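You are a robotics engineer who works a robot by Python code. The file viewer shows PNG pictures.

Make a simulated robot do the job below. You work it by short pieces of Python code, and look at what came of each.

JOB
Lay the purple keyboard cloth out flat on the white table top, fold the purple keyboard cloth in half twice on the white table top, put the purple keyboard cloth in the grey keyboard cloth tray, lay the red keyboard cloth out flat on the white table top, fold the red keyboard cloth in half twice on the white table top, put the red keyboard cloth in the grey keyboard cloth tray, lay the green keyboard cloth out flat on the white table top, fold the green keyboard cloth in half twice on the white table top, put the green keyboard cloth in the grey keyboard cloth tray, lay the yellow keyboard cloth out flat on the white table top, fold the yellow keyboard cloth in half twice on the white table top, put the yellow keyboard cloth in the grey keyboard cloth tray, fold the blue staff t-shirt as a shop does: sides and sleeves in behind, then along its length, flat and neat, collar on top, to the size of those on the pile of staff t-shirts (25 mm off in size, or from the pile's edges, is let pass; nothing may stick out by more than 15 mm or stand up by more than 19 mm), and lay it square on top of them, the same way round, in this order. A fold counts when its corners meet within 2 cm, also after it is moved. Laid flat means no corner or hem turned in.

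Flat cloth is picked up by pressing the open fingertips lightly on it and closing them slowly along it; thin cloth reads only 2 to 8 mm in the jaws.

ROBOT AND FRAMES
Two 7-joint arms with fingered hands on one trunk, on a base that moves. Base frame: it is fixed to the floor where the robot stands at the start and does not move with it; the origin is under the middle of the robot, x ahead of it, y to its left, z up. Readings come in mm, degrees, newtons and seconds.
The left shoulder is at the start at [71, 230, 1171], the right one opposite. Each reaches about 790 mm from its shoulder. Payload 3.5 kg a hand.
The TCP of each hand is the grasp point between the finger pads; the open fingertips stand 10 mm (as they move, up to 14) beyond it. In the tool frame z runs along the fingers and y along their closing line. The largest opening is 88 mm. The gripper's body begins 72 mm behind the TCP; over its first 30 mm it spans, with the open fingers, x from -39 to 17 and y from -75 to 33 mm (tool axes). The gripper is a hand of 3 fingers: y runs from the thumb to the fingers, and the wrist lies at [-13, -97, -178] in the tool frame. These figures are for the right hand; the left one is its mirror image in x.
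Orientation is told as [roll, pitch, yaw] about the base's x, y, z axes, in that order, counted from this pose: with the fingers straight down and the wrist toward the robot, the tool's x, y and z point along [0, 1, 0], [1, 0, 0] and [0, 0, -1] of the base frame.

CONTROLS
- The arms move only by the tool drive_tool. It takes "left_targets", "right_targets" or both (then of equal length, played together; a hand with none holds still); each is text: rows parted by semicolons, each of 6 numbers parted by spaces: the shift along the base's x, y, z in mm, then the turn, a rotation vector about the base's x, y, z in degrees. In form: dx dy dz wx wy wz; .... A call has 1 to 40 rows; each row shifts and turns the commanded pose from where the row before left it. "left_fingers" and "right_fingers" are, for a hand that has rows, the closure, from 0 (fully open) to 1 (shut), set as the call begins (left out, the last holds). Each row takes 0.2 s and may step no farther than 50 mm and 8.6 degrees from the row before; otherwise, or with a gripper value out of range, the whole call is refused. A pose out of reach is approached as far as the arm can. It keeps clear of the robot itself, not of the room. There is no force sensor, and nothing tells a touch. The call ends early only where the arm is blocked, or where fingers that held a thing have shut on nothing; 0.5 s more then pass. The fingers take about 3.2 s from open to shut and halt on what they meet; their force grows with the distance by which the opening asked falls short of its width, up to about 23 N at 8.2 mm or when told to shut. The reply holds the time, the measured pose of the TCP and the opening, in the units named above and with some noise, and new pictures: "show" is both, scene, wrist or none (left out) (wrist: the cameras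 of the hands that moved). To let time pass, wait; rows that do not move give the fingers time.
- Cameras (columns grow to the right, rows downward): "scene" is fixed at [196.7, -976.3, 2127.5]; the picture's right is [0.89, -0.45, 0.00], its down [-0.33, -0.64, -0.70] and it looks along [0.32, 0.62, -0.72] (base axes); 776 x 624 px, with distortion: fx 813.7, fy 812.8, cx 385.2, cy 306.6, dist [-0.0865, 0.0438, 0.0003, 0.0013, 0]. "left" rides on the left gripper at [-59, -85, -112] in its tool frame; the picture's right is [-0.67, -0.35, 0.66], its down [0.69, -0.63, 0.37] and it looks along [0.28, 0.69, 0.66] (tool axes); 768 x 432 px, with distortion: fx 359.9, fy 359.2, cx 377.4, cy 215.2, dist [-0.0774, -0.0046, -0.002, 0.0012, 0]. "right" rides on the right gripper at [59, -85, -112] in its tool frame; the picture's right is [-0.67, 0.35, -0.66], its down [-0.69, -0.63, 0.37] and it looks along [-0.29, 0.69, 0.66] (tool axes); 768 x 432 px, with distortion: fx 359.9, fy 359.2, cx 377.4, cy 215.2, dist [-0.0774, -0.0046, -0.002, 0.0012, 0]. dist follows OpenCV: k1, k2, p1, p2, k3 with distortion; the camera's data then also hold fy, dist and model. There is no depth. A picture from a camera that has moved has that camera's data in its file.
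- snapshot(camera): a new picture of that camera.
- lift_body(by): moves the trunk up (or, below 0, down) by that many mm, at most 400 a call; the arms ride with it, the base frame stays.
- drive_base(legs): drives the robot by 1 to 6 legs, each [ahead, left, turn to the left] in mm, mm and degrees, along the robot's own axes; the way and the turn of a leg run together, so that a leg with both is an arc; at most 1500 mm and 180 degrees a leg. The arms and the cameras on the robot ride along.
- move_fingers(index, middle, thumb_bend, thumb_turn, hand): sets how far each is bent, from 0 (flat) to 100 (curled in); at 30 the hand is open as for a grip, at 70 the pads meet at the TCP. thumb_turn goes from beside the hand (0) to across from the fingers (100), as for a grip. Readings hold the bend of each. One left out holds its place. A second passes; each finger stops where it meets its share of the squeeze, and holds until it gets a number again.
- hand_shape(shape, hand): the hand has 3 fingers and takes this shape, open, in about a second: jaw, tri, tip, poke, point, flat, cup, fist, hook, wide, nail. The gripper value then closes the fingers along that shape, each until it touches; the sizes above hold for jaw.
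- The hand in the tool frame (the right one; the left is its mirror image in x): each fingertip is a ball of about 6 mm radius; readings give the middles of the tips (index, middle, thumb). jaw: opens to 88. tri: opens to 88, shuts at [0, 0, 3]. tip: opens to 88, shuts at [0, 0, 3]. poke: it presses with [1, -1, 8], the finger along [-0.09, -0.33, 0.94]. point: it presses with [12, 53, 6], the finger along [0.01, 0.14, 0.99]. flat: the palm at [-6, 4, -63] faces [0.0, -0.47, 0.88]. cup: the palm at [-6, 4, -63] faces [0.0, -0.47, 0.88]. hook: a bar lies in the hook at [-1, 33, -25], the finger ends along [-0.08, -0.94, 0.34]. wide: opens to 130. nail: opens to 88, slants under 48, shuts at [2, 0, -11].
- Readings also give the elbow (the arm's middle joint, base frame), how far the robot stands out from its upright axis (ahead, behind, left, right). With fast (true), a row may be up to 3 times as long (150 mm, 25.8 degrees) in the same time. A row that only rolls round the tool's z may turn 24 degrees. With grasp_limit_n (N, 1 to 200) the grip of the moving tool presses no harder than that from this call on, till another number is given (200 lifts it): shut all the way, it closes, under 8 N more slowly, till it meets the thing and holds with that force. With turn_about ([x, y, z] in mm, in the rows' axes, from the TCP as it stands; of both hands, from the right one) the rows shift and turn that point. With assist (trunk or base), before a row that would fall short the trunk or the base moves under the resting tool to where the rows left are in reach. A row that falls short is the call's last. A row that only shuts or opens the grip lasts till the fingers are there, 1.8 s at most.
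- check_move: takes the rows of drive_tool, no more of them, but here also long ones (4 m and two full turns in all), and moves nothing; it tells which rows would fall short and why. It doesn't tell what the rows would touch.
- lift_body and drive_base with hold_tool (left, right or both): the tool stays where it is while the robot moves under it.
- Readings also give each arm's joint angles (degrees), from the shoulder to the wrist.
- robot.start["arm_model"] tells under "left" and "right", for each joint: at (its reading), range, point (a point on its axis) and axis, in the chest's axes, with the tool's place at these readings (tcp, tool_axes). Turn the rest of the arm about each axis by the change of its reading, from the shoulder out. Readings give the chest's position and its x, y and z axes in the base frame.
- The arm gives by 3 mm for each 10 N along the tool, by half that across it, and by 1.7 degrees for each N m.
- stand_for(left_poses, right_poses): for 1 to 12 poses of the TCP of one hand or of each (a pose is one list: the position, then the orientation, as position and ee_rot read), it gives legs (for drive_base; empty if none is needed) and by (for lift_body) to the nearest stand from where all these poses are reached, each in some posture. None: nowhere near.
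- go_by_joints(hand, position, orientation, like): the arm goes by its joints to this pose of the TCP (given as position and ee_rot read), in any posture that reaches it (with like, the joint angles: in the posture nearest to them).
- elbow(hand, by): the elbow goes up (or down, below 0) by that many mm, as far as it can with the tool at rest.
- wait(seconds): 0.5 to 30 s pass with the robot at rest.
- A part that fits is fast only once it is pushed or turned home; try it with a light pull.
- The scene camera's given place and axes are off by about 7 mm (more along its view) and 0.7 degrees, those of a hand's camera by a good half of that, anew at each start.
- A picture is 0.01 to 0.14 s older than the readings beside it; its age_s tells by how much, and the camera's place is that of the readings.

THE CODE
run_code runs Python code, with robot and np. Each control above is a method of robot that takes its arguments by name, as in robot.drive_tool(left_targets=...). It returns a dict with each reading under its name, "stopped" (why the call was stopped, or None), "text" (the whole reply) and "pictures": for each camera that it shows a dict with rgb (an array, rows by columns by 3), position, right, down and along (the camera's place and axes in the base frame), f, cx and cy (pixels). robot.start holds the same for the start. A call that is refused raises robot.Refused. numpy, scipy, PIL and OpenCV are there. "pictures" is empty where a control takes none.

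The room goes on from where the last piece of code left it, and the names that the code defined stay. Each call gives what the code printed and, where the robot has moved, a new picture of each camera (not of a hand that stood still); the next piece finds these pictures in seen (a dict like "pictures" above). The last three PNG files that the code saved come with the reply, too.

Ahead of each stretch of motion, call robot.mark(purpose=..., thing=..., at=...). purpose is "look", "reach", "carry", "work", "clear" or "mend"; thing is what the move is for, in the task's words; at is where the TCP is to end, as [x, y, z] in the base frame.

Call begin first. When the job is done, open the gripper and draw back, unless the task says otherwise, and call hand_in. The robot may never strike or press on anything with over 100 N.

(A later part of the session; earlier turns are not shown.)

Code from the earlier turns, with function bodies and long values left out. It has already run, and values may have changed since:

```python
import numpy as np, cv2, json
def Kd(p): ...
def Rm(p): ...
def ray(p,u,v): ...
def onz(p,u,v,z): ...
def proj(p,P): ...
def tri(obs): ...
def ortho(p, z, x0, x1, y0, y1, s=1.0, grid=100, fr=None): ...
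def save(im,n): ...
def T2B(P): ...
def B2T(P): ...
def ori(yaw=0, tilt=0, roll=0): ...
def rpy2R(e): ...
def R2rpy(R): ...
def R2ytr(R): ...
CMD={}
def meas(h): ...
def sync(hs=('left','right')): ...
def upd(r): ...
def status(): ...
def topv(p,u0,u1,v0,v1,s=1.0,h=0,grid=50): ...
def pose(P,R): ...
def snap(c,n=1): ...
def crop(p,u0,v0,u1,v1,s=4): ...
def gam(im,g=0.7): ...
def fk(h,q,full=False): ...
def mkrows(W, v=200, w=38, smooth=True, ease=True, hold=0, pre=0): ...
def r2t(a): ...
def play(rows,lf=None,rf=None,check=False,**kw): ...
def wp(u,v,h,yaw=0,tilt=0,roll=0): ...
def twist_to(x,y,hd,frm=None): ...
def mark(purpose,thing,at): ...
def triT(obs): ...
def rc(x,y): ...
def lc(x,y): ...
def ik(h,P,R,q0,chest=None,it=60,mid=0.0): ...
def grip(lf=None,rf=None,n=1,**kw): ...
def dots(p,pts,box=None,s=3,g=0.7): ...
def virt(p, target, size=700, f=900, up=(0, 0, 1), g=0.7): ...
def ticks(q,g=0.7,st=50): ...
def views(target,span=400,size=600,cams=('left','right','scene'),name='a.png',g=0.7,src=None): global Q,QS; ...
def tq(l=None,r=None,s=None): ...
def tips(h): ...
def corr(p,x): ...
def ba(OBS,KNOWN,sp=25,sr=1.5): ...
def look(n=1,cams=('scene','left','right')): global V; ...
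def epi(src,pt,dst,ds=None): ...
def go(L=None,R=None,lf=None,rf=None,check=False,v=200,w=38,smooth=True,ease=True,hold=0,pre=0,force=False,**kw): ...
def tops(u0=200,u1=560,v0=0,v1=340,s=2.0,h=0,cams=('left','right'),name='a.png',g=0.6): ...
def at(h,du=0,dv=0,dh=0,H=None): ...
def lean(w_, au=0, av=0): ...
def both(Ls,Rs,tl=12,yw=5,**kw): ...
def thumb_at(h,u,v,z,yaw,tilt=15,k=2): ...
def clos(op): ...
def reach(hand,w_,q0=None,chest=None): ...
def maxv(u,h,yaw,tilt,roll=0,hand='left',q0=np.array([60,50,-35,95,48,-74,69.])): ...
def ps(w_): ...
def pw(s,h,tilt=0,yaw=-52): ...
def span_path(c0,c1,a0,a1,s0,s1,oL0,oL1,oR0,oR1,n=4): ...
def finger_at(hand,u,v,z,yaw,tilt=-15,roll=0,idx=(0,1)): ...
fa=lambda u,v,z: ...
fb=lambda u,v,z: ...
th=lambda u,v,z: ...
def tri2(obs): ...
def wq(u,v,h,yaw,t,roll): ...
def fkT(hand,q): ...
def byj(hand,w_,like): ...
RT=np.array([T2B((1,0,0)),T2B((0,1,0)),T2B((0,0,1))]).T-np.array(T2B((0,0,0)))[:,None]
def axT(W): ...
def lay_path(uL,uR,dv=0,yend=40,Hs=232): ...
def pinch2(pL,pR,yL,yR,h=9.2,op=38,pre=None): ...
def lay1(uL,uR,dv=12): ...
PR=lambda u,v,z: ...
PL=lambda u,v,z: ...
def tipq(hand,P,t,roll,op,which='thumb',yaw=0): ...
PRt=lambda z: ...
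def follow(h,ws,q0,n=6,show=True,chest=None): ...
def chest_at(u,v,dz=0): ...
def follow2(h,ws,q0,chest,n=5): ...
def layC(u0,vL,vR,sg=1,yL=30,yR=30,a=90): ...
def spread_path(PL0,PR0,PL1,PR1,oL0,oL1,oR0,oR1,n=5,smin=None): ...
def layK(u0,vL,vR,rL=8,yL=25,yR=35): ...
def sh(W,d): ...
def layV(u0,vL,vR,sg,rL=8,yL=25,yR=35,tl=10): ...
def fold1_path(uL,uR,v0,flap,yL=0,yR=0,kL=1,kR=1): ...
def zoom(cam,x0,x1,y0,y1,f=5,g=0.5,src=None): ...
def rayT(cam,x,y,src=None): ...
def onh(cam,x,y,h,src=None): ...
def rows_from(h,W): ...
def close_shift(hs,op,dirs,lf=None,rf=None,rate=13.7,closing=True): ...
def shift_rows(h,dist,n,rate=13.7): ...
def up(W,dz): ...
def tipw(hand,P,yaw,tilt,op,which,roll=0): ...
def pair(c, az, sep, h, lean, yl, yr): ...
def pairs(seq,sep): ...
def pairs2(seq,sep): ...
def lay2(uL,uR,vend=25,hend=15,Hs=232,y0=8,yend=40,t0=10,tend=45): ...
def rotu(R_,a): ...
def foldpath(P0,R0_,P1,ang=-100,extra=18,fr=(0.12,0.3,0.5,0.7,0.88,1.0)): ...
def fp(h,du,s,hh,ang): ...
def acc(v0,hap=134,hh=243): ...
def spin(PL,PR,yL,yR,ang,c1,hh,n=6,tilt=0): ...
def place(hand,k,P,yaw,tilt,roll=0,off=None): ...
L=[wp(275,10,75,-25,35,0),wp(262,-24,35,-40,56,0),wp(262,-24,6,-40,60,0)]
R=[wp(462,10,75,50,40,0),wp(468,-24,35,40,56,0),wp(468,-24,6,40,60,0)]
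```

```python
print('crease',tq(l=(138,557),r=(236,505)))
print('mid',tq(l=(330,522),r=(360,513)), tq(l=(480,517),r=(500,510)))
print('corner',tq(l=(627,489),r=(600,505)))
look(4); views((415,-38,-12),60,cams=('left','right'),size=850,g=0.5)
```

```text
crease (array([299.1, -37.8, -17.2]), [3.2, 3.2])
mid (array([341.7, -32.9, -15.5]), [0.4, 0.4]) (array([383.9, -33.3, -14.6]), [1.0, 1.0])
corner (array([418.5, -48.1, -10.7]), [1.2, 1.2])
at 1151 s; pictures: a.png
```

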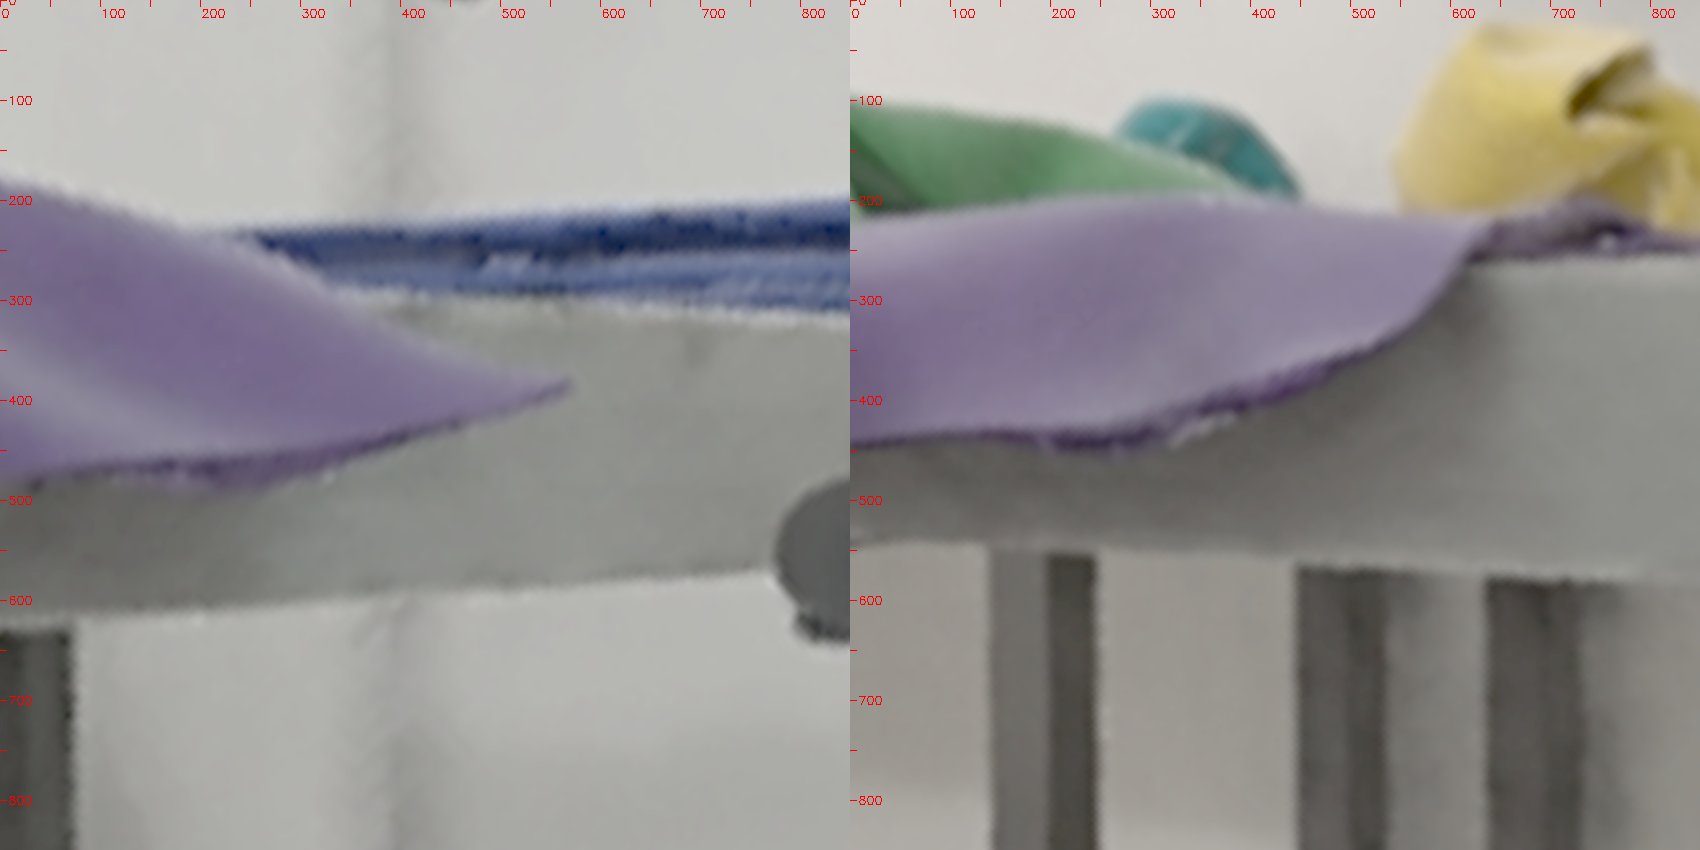

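```python
L=[wp(266,-16.5,-7,-40,60,0),wp(327,-16.5,-7,-40,60,0)]
R=[wp(462,-16.5,-7,40,60,0),wp(392,-16.5,-7,40,60,0)]
mark('reach','purple keyboard cloth',(320,-23,5))
if go(L=L,R=R,check=True): go(L=L,R=R,v=[50,80],smooth=False)
print(tips('left'),tips('right')); look(2); views((360,-30,-5),170,cams=('left','right'),size=850)
```

```text
4 rows: left hand would fall short: row 2, 3, 4 (row 2: the arm would meet the robot's body; short by 8.0 mm and 0.0 degrees; the last pose is in reach with the trunk moved by -50.0 mm; with assist the robot looks for a place from which the rows are in reach)
right hand would fall short: row 3, 4 (row 3: the arm would meet the robot's body; short by 29.0 mm and 0.0 degrees; the last pose is in reach with the trunk moved by -50.0 mm; with assist the robot looks for a place from which the rows are in reach)
[[277.  -14.   32.3]
 [266.7  -4.6  31. ]
 [253.4 -34.3 -22.3]] [[451.2 -12.8  32.1]
 [462.5  -3.9  31.9]
 [476.6 -33.9 -21.7]]
at 1151 s; pictures: scene, a.png
```

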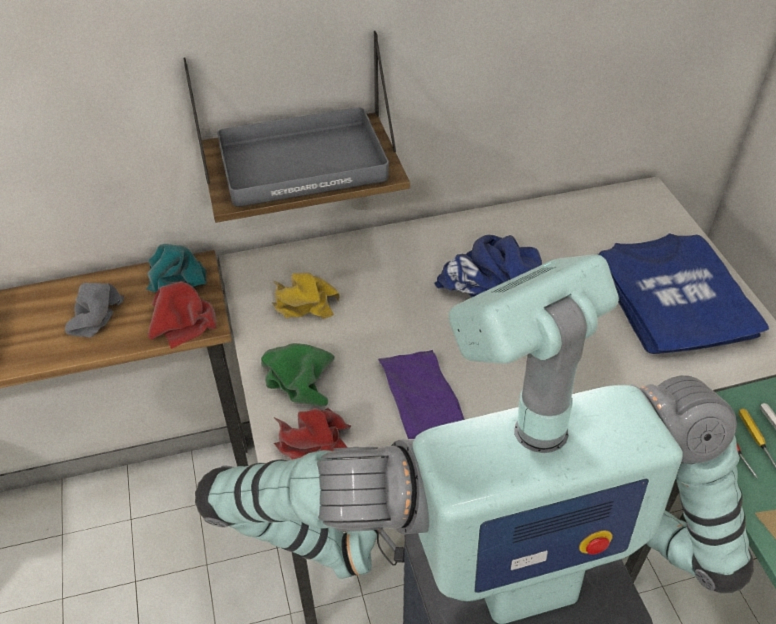

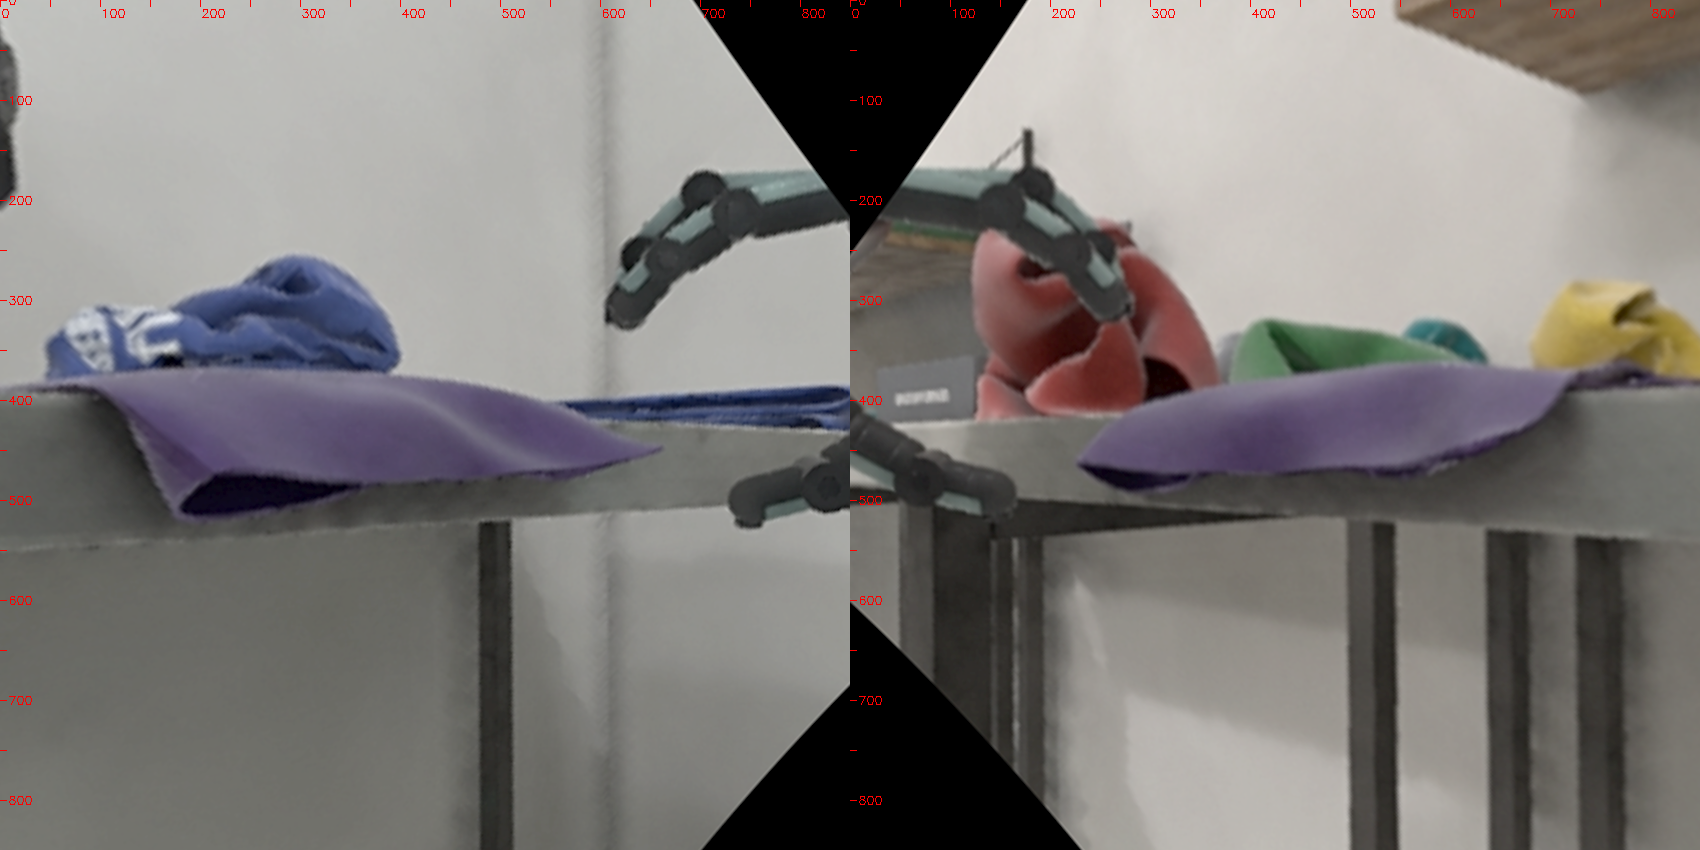

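```python
r=upd(robot.drive_base(legs=[[-35,0,0]],hold_tool='both')); sync()
if go(L=L,R=R,check=True): go(L=L,R=R,v=[50,80],smooth=False)
status(); print(tips('left'),tips('right')); look(2); views((360,-30,-5),170,cams=('left','right'),size=850)
```

```text
4 rows: every row is in reach
left T [327.7 -15.8  -6.1] ytr [-39.6  60.   -0.4] open 48.3 err [0.7 0.7 0.9] elbow [ -12.9 -143.7  205. ] q [  43.   36. -109.   93.  -61.  -86.  162.]
right T [392.9 -16.6  -7.5] ytr [39.7 60.1  0.2] open 50.8 err [ 0.9 -0.1 -0.5] elbow [ 626.8 -408.5  119. ] q [-14.   8. -24.  91. -46.  37.  26.]
t 1155.1 base [ 359.5 -374.4] -0.1 chest [ 357.7 -370.5  412.7] bow 5.4 [-269.0, 186.0] stopped None
[[342.9  -5.6  19.9]
 [332.7   3.8  18.5]
 [319.2 -26.1 -34.7]] [[376.8  -5.5  17.8]
 [388.1   3.4  17.5]
 [402.  -26.5 -36.1]]
at 1155 s; pictures: scene, right, left, a.png
```

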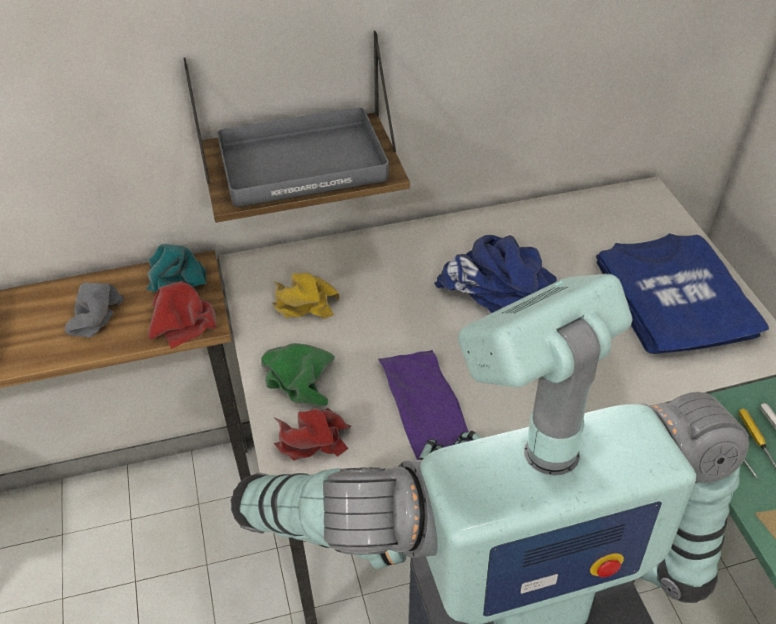

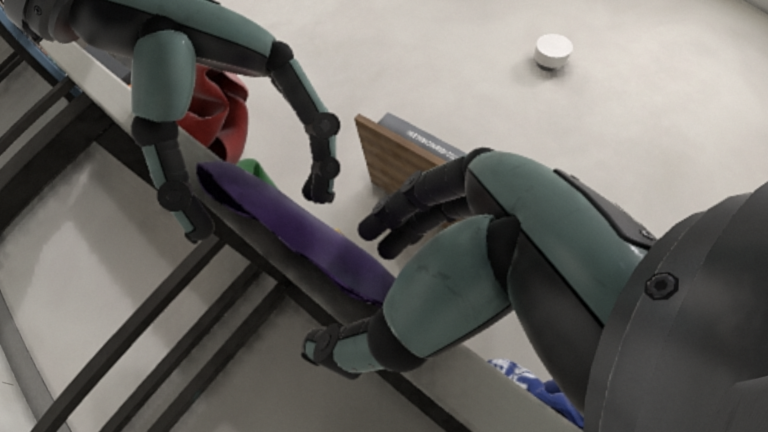

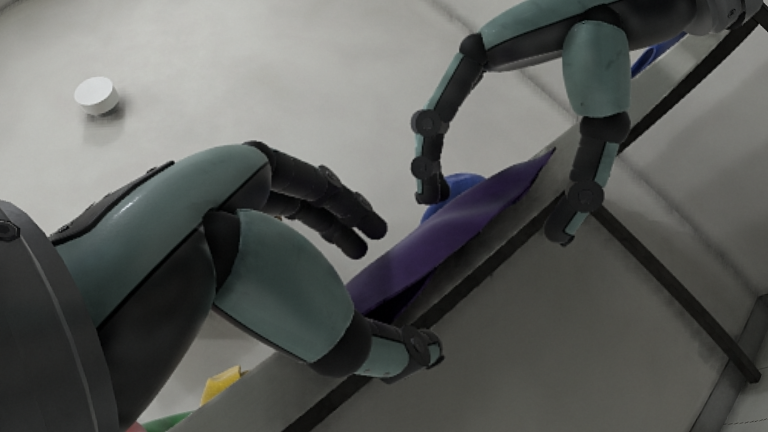

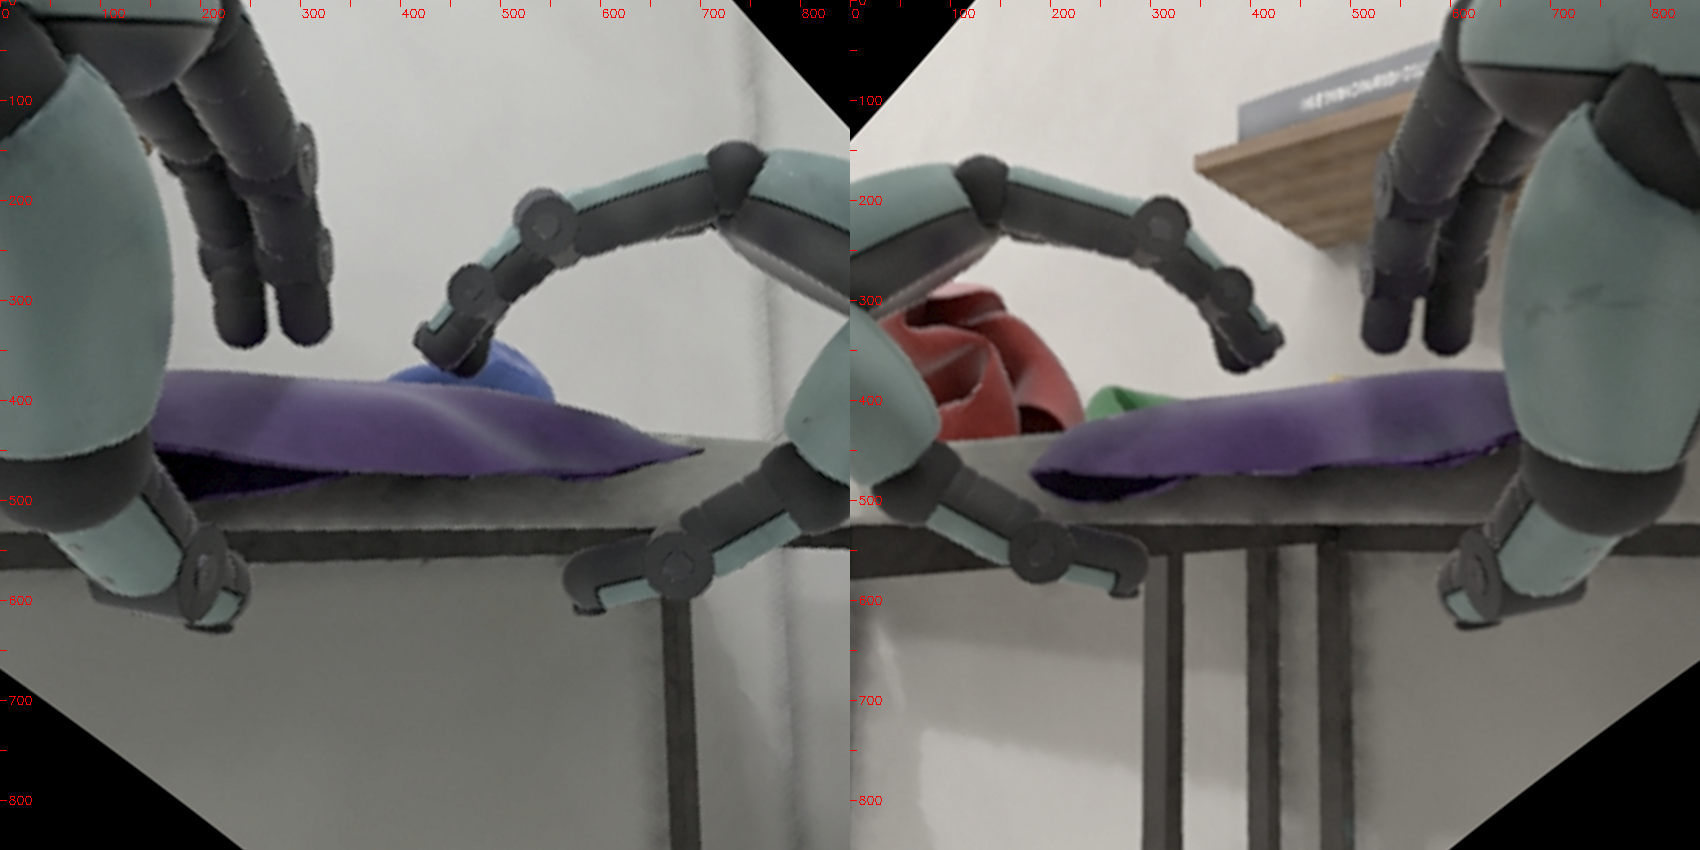

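```python
def lin(h,P1,n,hold=0):
    d=(T2B(P1)-CMD[h][0])/n
    return np.vstack([np.tile(np.r_[d,0,0,0],(n,1)),np.zeros((hold,6))])
play({'left':lin('left',(320,-23,5),7,5),'right':lin('right',(399,-23,5),7,5)},1.0,1.0)
status(); print(tips('left'),tips('right')); look(2); views((360,-30,0),170,cams=('left','right'),size=850)
```

```text
left T [320.9 -24.    6.5] ytr [-39.7  60.2  -0.2] open 0.0 err [ 0.9 -1.   1.5] elbow [ -23.9 -144.9  211. ] q [  43.   38. -109.   97.  -61.  -87.  160.]
right T [399.4 -24.7   6. ] ytr [39.8 60.3  0.2] open 0.0 err [ 0.4 -1.7  1. ] elbow [ 636.1 -418.8  122. ] q [-16.  10. -25.  96. -46.  35.  28.]
t 1157.9 base [ 359.5 -374.4] -0.1 chest [ 357.8 -371.8  412.8] bow 5.3 [-269.0, 186.0] stopped None
[[328.1 -23.6   6.7]
 [315.6 -12.3   7. ]
 [321.3 -24.4  -2.7]] [[392.3 -24.6   6.6]
 [401.7 -14.9   7.4]
 [399.7 -25.9  -1.8]]
at 1158 s; pictures: scene, right, left, a.png
```

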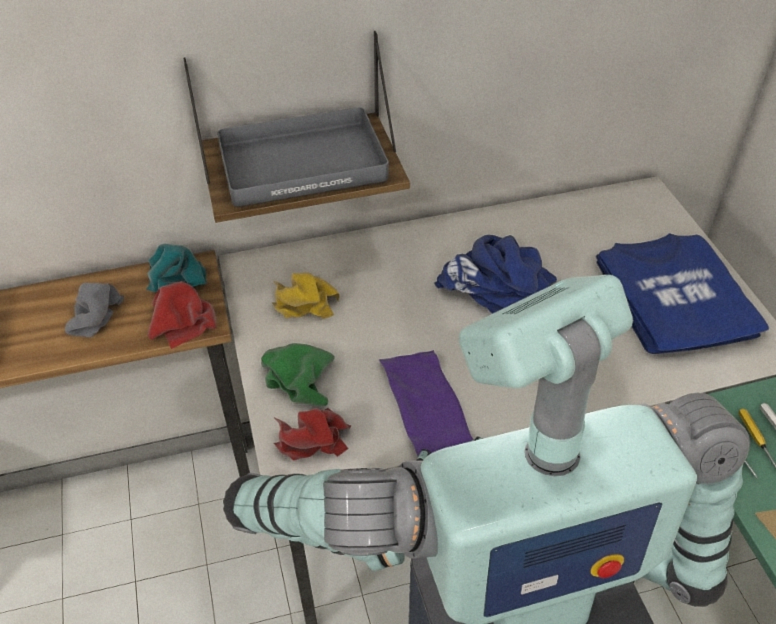

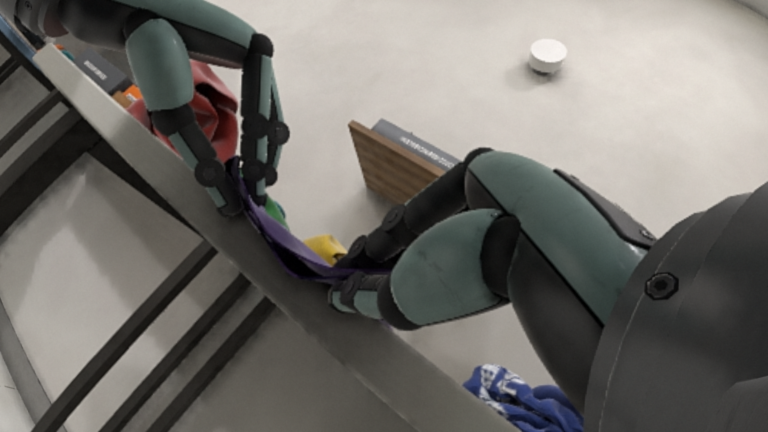

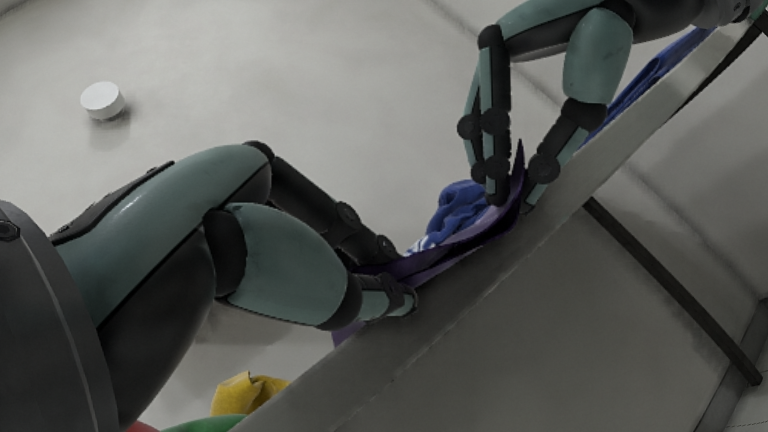

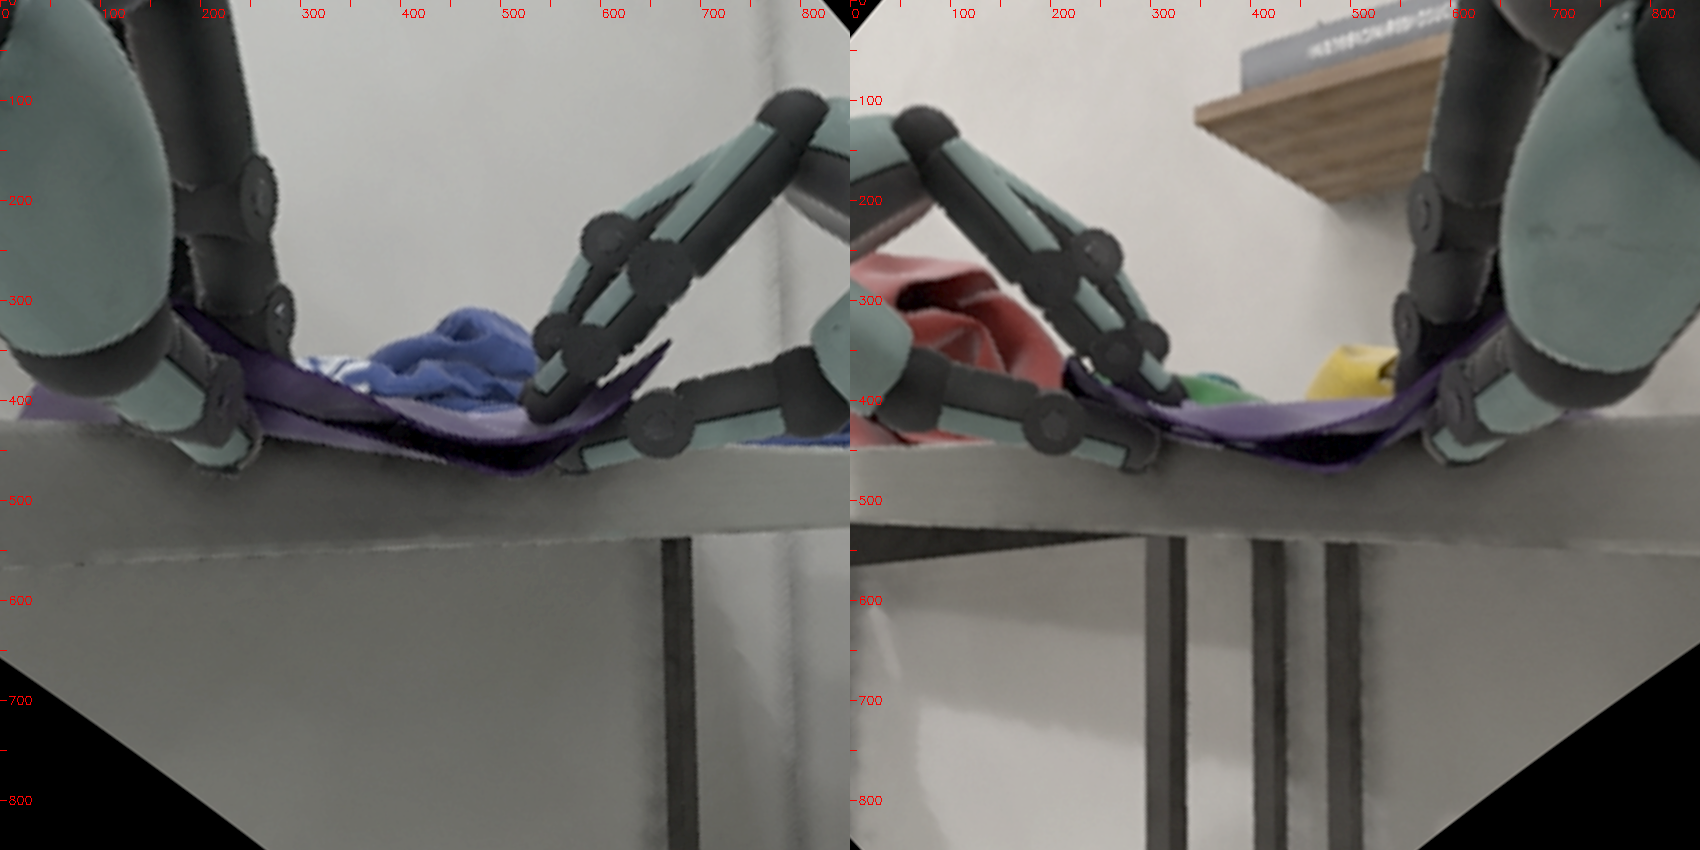

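```python
L=[wp(319,-8,28,-38,50,-6),wp(316,38,80,-30,28,-20),wp(313,98,138,-18,3,-31)]
R=[wp(398,-8,28,38,50,6),wp(397,38,80,30,28,20),wp(395,98,138,18,3,31)]
mark('work','purple keyboard cloth',(395,220,18))
if go(L=L,R=R,check=True):
    go(L=L,R=R,v=110,w=30)
    r=upd(robot.drive_base(legs=[[125,0,0]],hold_tool='both')); print(r['stopped']); sync()
status(); look(2); tops(250,470,60,300,3.0,h=3)
```

```text
10 rows: every row is in reach
None
left T [315.1 100.5 139. ] ytr [-18.1   3.  -31.1] open 0.0 err [0. 0. 0.] elbow [-49.4  65.3 444. ] q [  90.   58. -115.  138.   12.  -51.  152.]
right T [396.2 100.  138.5] ytr [18.   3.1 31.3] open 0.0 err [0. 0. 0.] elbow [809.9 -13.7 293. ] q [ 46.  57. -67. 137.  40. -61. 106.]
t 1164.5 base [ 357.6 -242. ] 0.0 chest [ 358.4 -241.   413.3] bow 5.5 [-269.0, 185.0] stopped None
at 1164 s; pictures: scene, right, left, a.png
```

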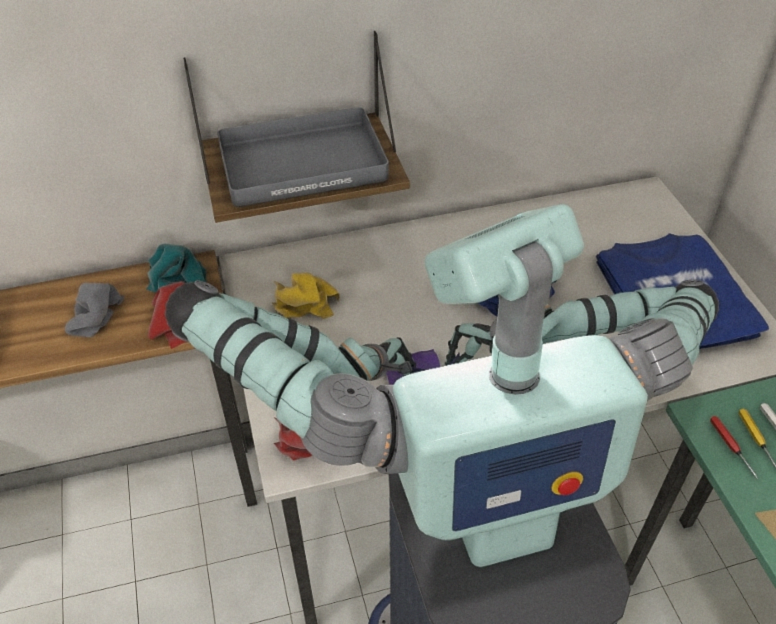

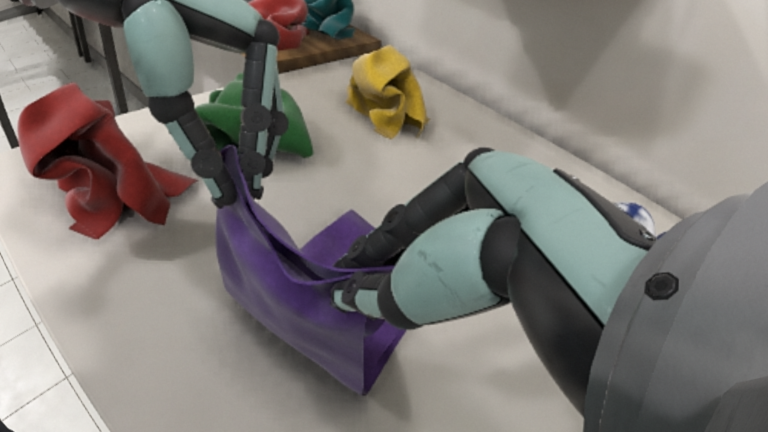

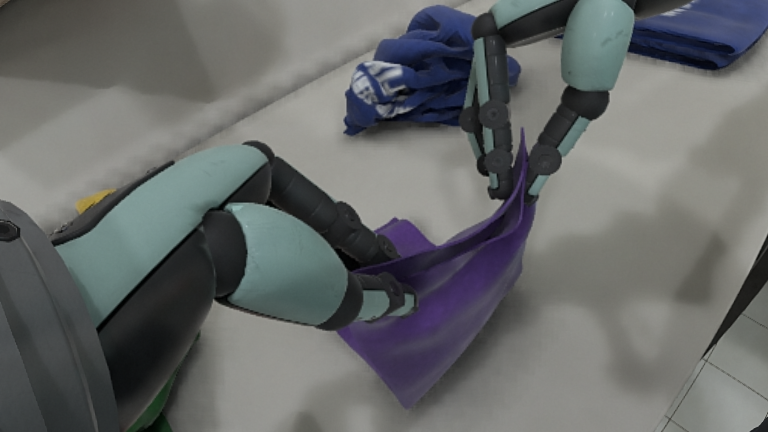

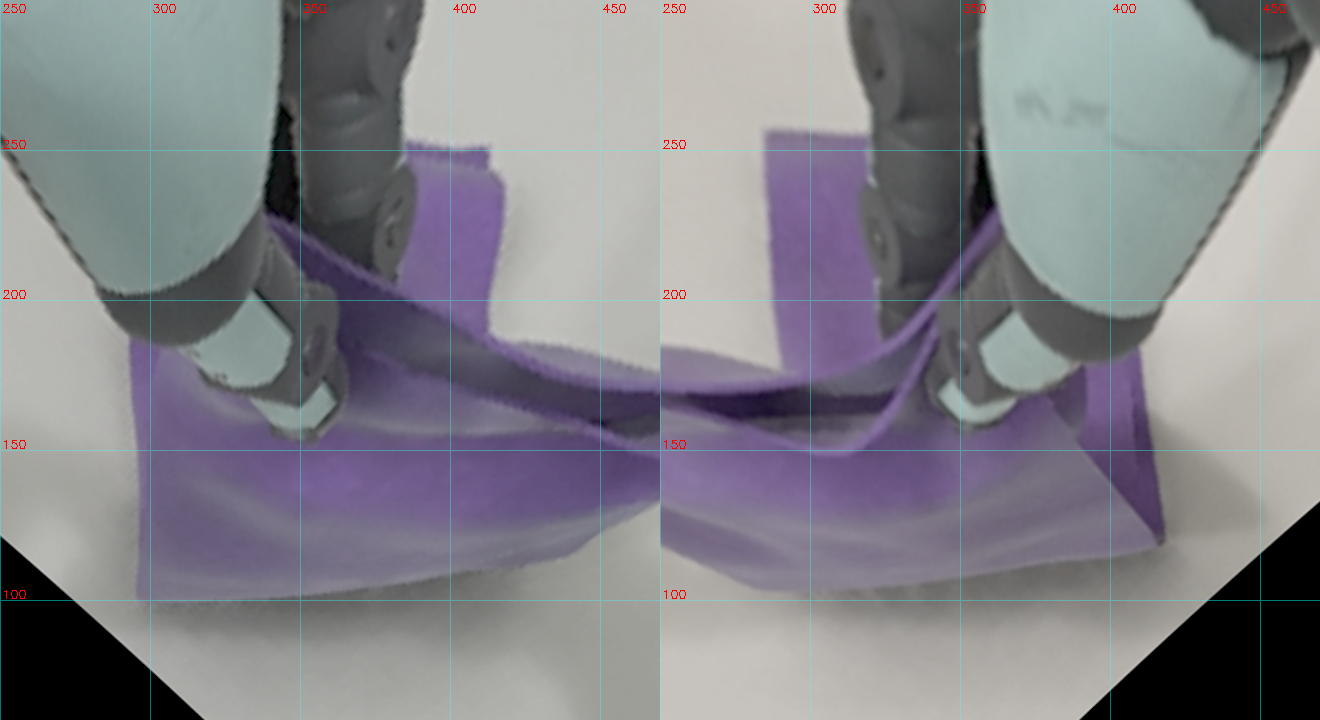

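```python
def tool_pt(hand,cam,x,y,ytool=0.,src=None):
    o,d=rayT(cam,x,y,src); P,R_=meas(hand); P=B2T(P); M=RT.T@R_
    t=(ytool-(o-P)@M[:,1])/(d@M[:,1]); X=o+t*d
    return X.round(1),((X-P)@M).round(1)
print(tool_pt('right','left',522,127,1.))
L=[wp(311,150,110,-6,-18,-31),wp(310,194,60,5,-36,-30)]
R=[wp(394,150,110,6,-18,31),wp(393,194,60,-5,-36,30)]
if go(L=L,R=R,check=True): go(L=L,R=R,v=90,w=28,hold=1)
status(); look(2); tops(250,470,60,300,3.0,h=3)
views((400,215,25),130,cams=('left','right'),size=800,name='b.png')
```

```text
(array([419.6, 107.7, 155.5]), array([-12.2,   1. , -27.2]))
7 rows: every row is in reach
left T [310.5 193.9  60.2] ytr [  4.9 -35.8 -30.1] open 0.0 err [ 0.5 -0.1  0.2] elbow [120.6 112.  501. ] q [ 111.   27. -146.   98.   58.    6.  144.]
right T [392.5 193.6  60. ] ytr [ -4.6 -35.9  30.2] open 0.0 err [-0.5 -0.4  0. ] elbow [738.  52. 301.] q [ 60.  43. -71.  97.  88. -65. 105.]
t 1167.1 base [ 357.7 -242.2] 0.0 chest [ 358.3 -240.9  414. ] bow 5.4 [-269.0, 185.0] stopped None
at 1167 s; pictures: scene, right, left, a.png, b.png
```

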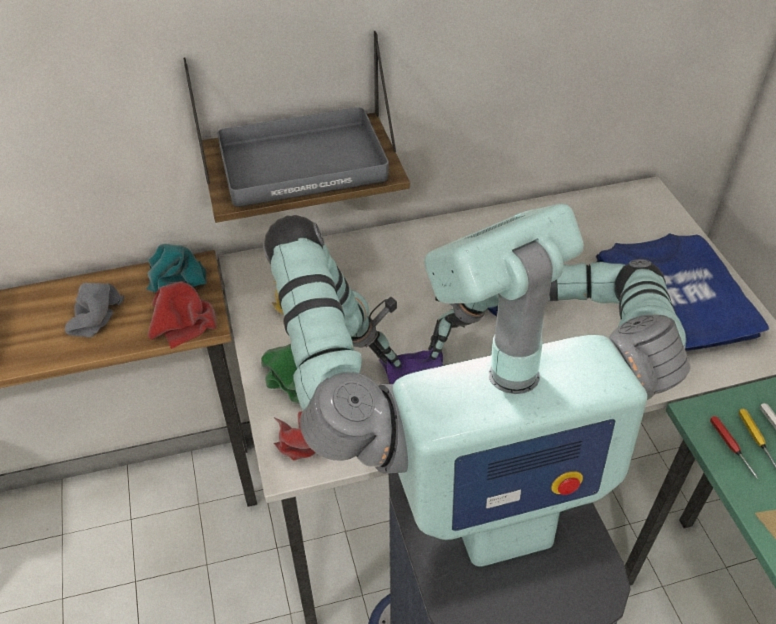

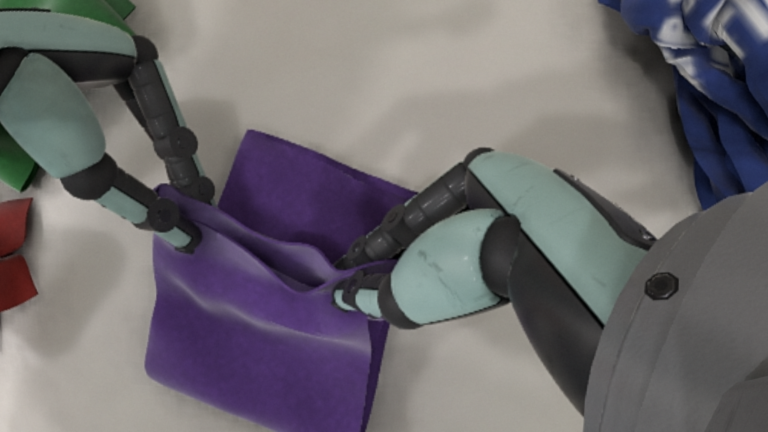

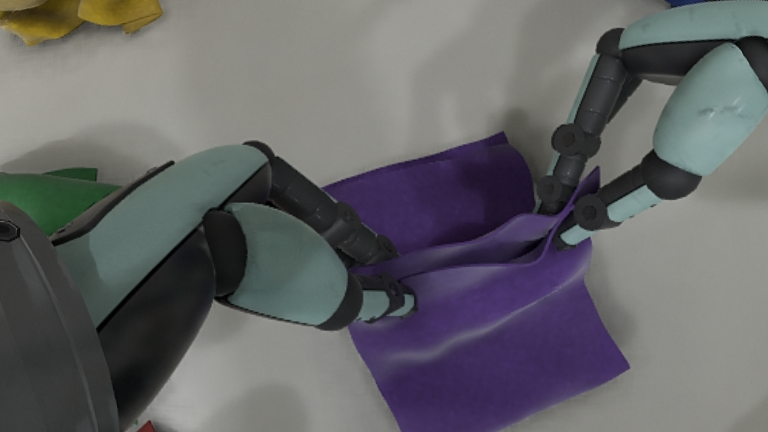

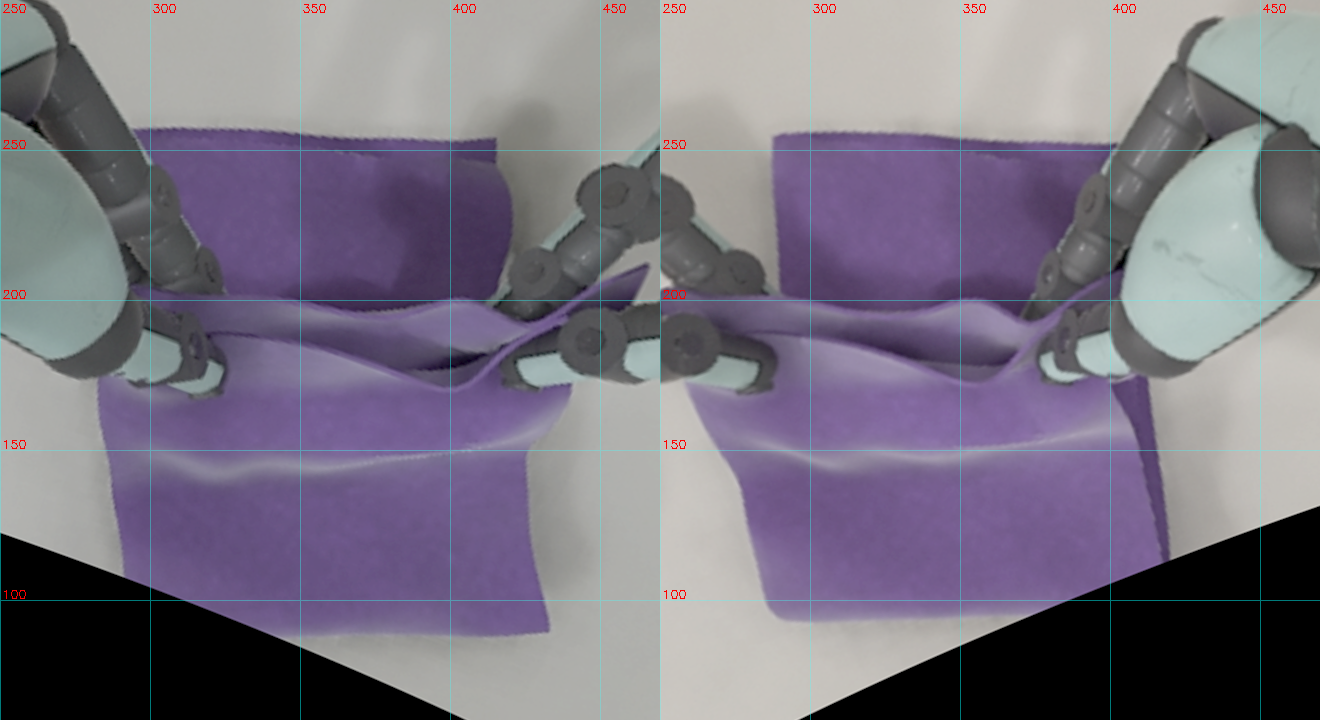

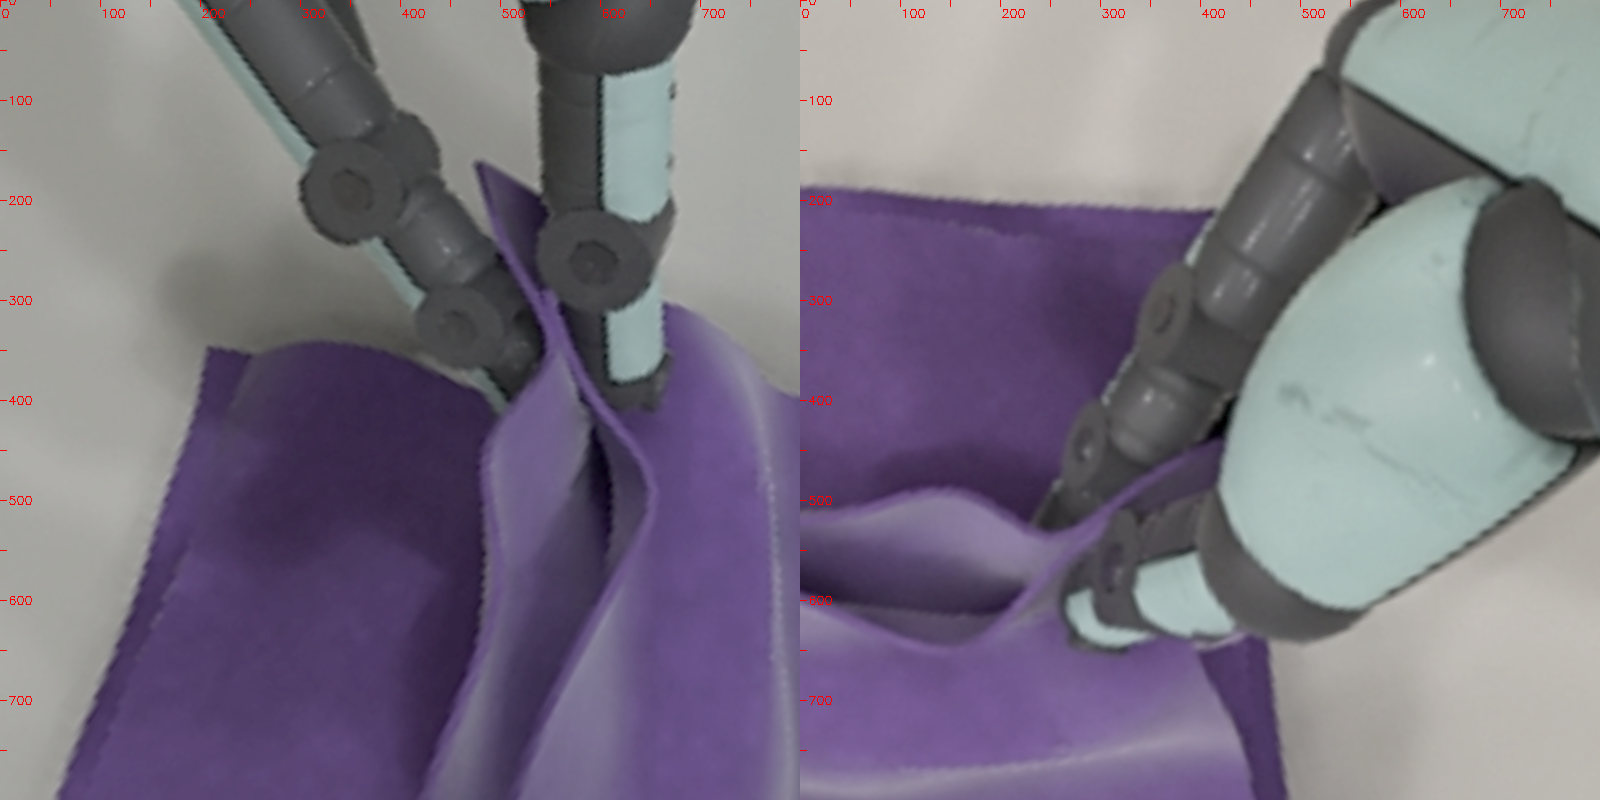

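```python
L=[wp(308,216,36,9,-43,-30),wp(307,229,20,10,-46,-30)]
R=[wp(391,216,36,-9,-43,30),wp(390,229,20,-10,-46,30)]
if go(L=L,R=R,check=True): go(L=L,R=R,v=55,w=25,hold=1)
status(); look(3); tops(250,470,60,300,3.0,h=4)
views((408,238,12),100,cams=('left','right'),size=800,name='b.png'); print(tips('left'),tips('right'))
```

```text
3 rows: left hand would fall short: row 2, 3 (row 2: joint 3, 7 at its end (1 is at the shoulder); short by 10.0 mm and 3.0 degrees; another posture of the arm reaches the last pose; with assist the robot looks for a place from which the rows are in reach)
left T [310.5 193.9  60.2] ytr [  4.9 -35.8 -30.1] open 0.0 err [ 0.5 -0.1  0.2] elbow [120.6 112.  501. ] q [ 111.   27. -146.   98.   58.    6.  144.]
right T [392.5 193.6  60. ] ytr [ -4.6 -35.9  30.2] open 0.0 err [-0.5 -0.4  0. ] elbow [738.  52. 301.] q [ 60.  43. -71.  97.  88. -65. 105.]
t 1167.1 base [ 357.7 -242.2] 0.0 chest [ 358.3 -240.9  414. ] bow 5.4 [-269.0, 185.0] stopped None
[[316.5 195.6  58.9]
 [304.4 189.9  52.1]
 [313.  184.6  62.7]] [[385.  196.   58.5]
 [397.  190.8  53.6]
 [390.4 186.4  62.3]]
at 1167 s; pictures: scene, a.png, b.png
```

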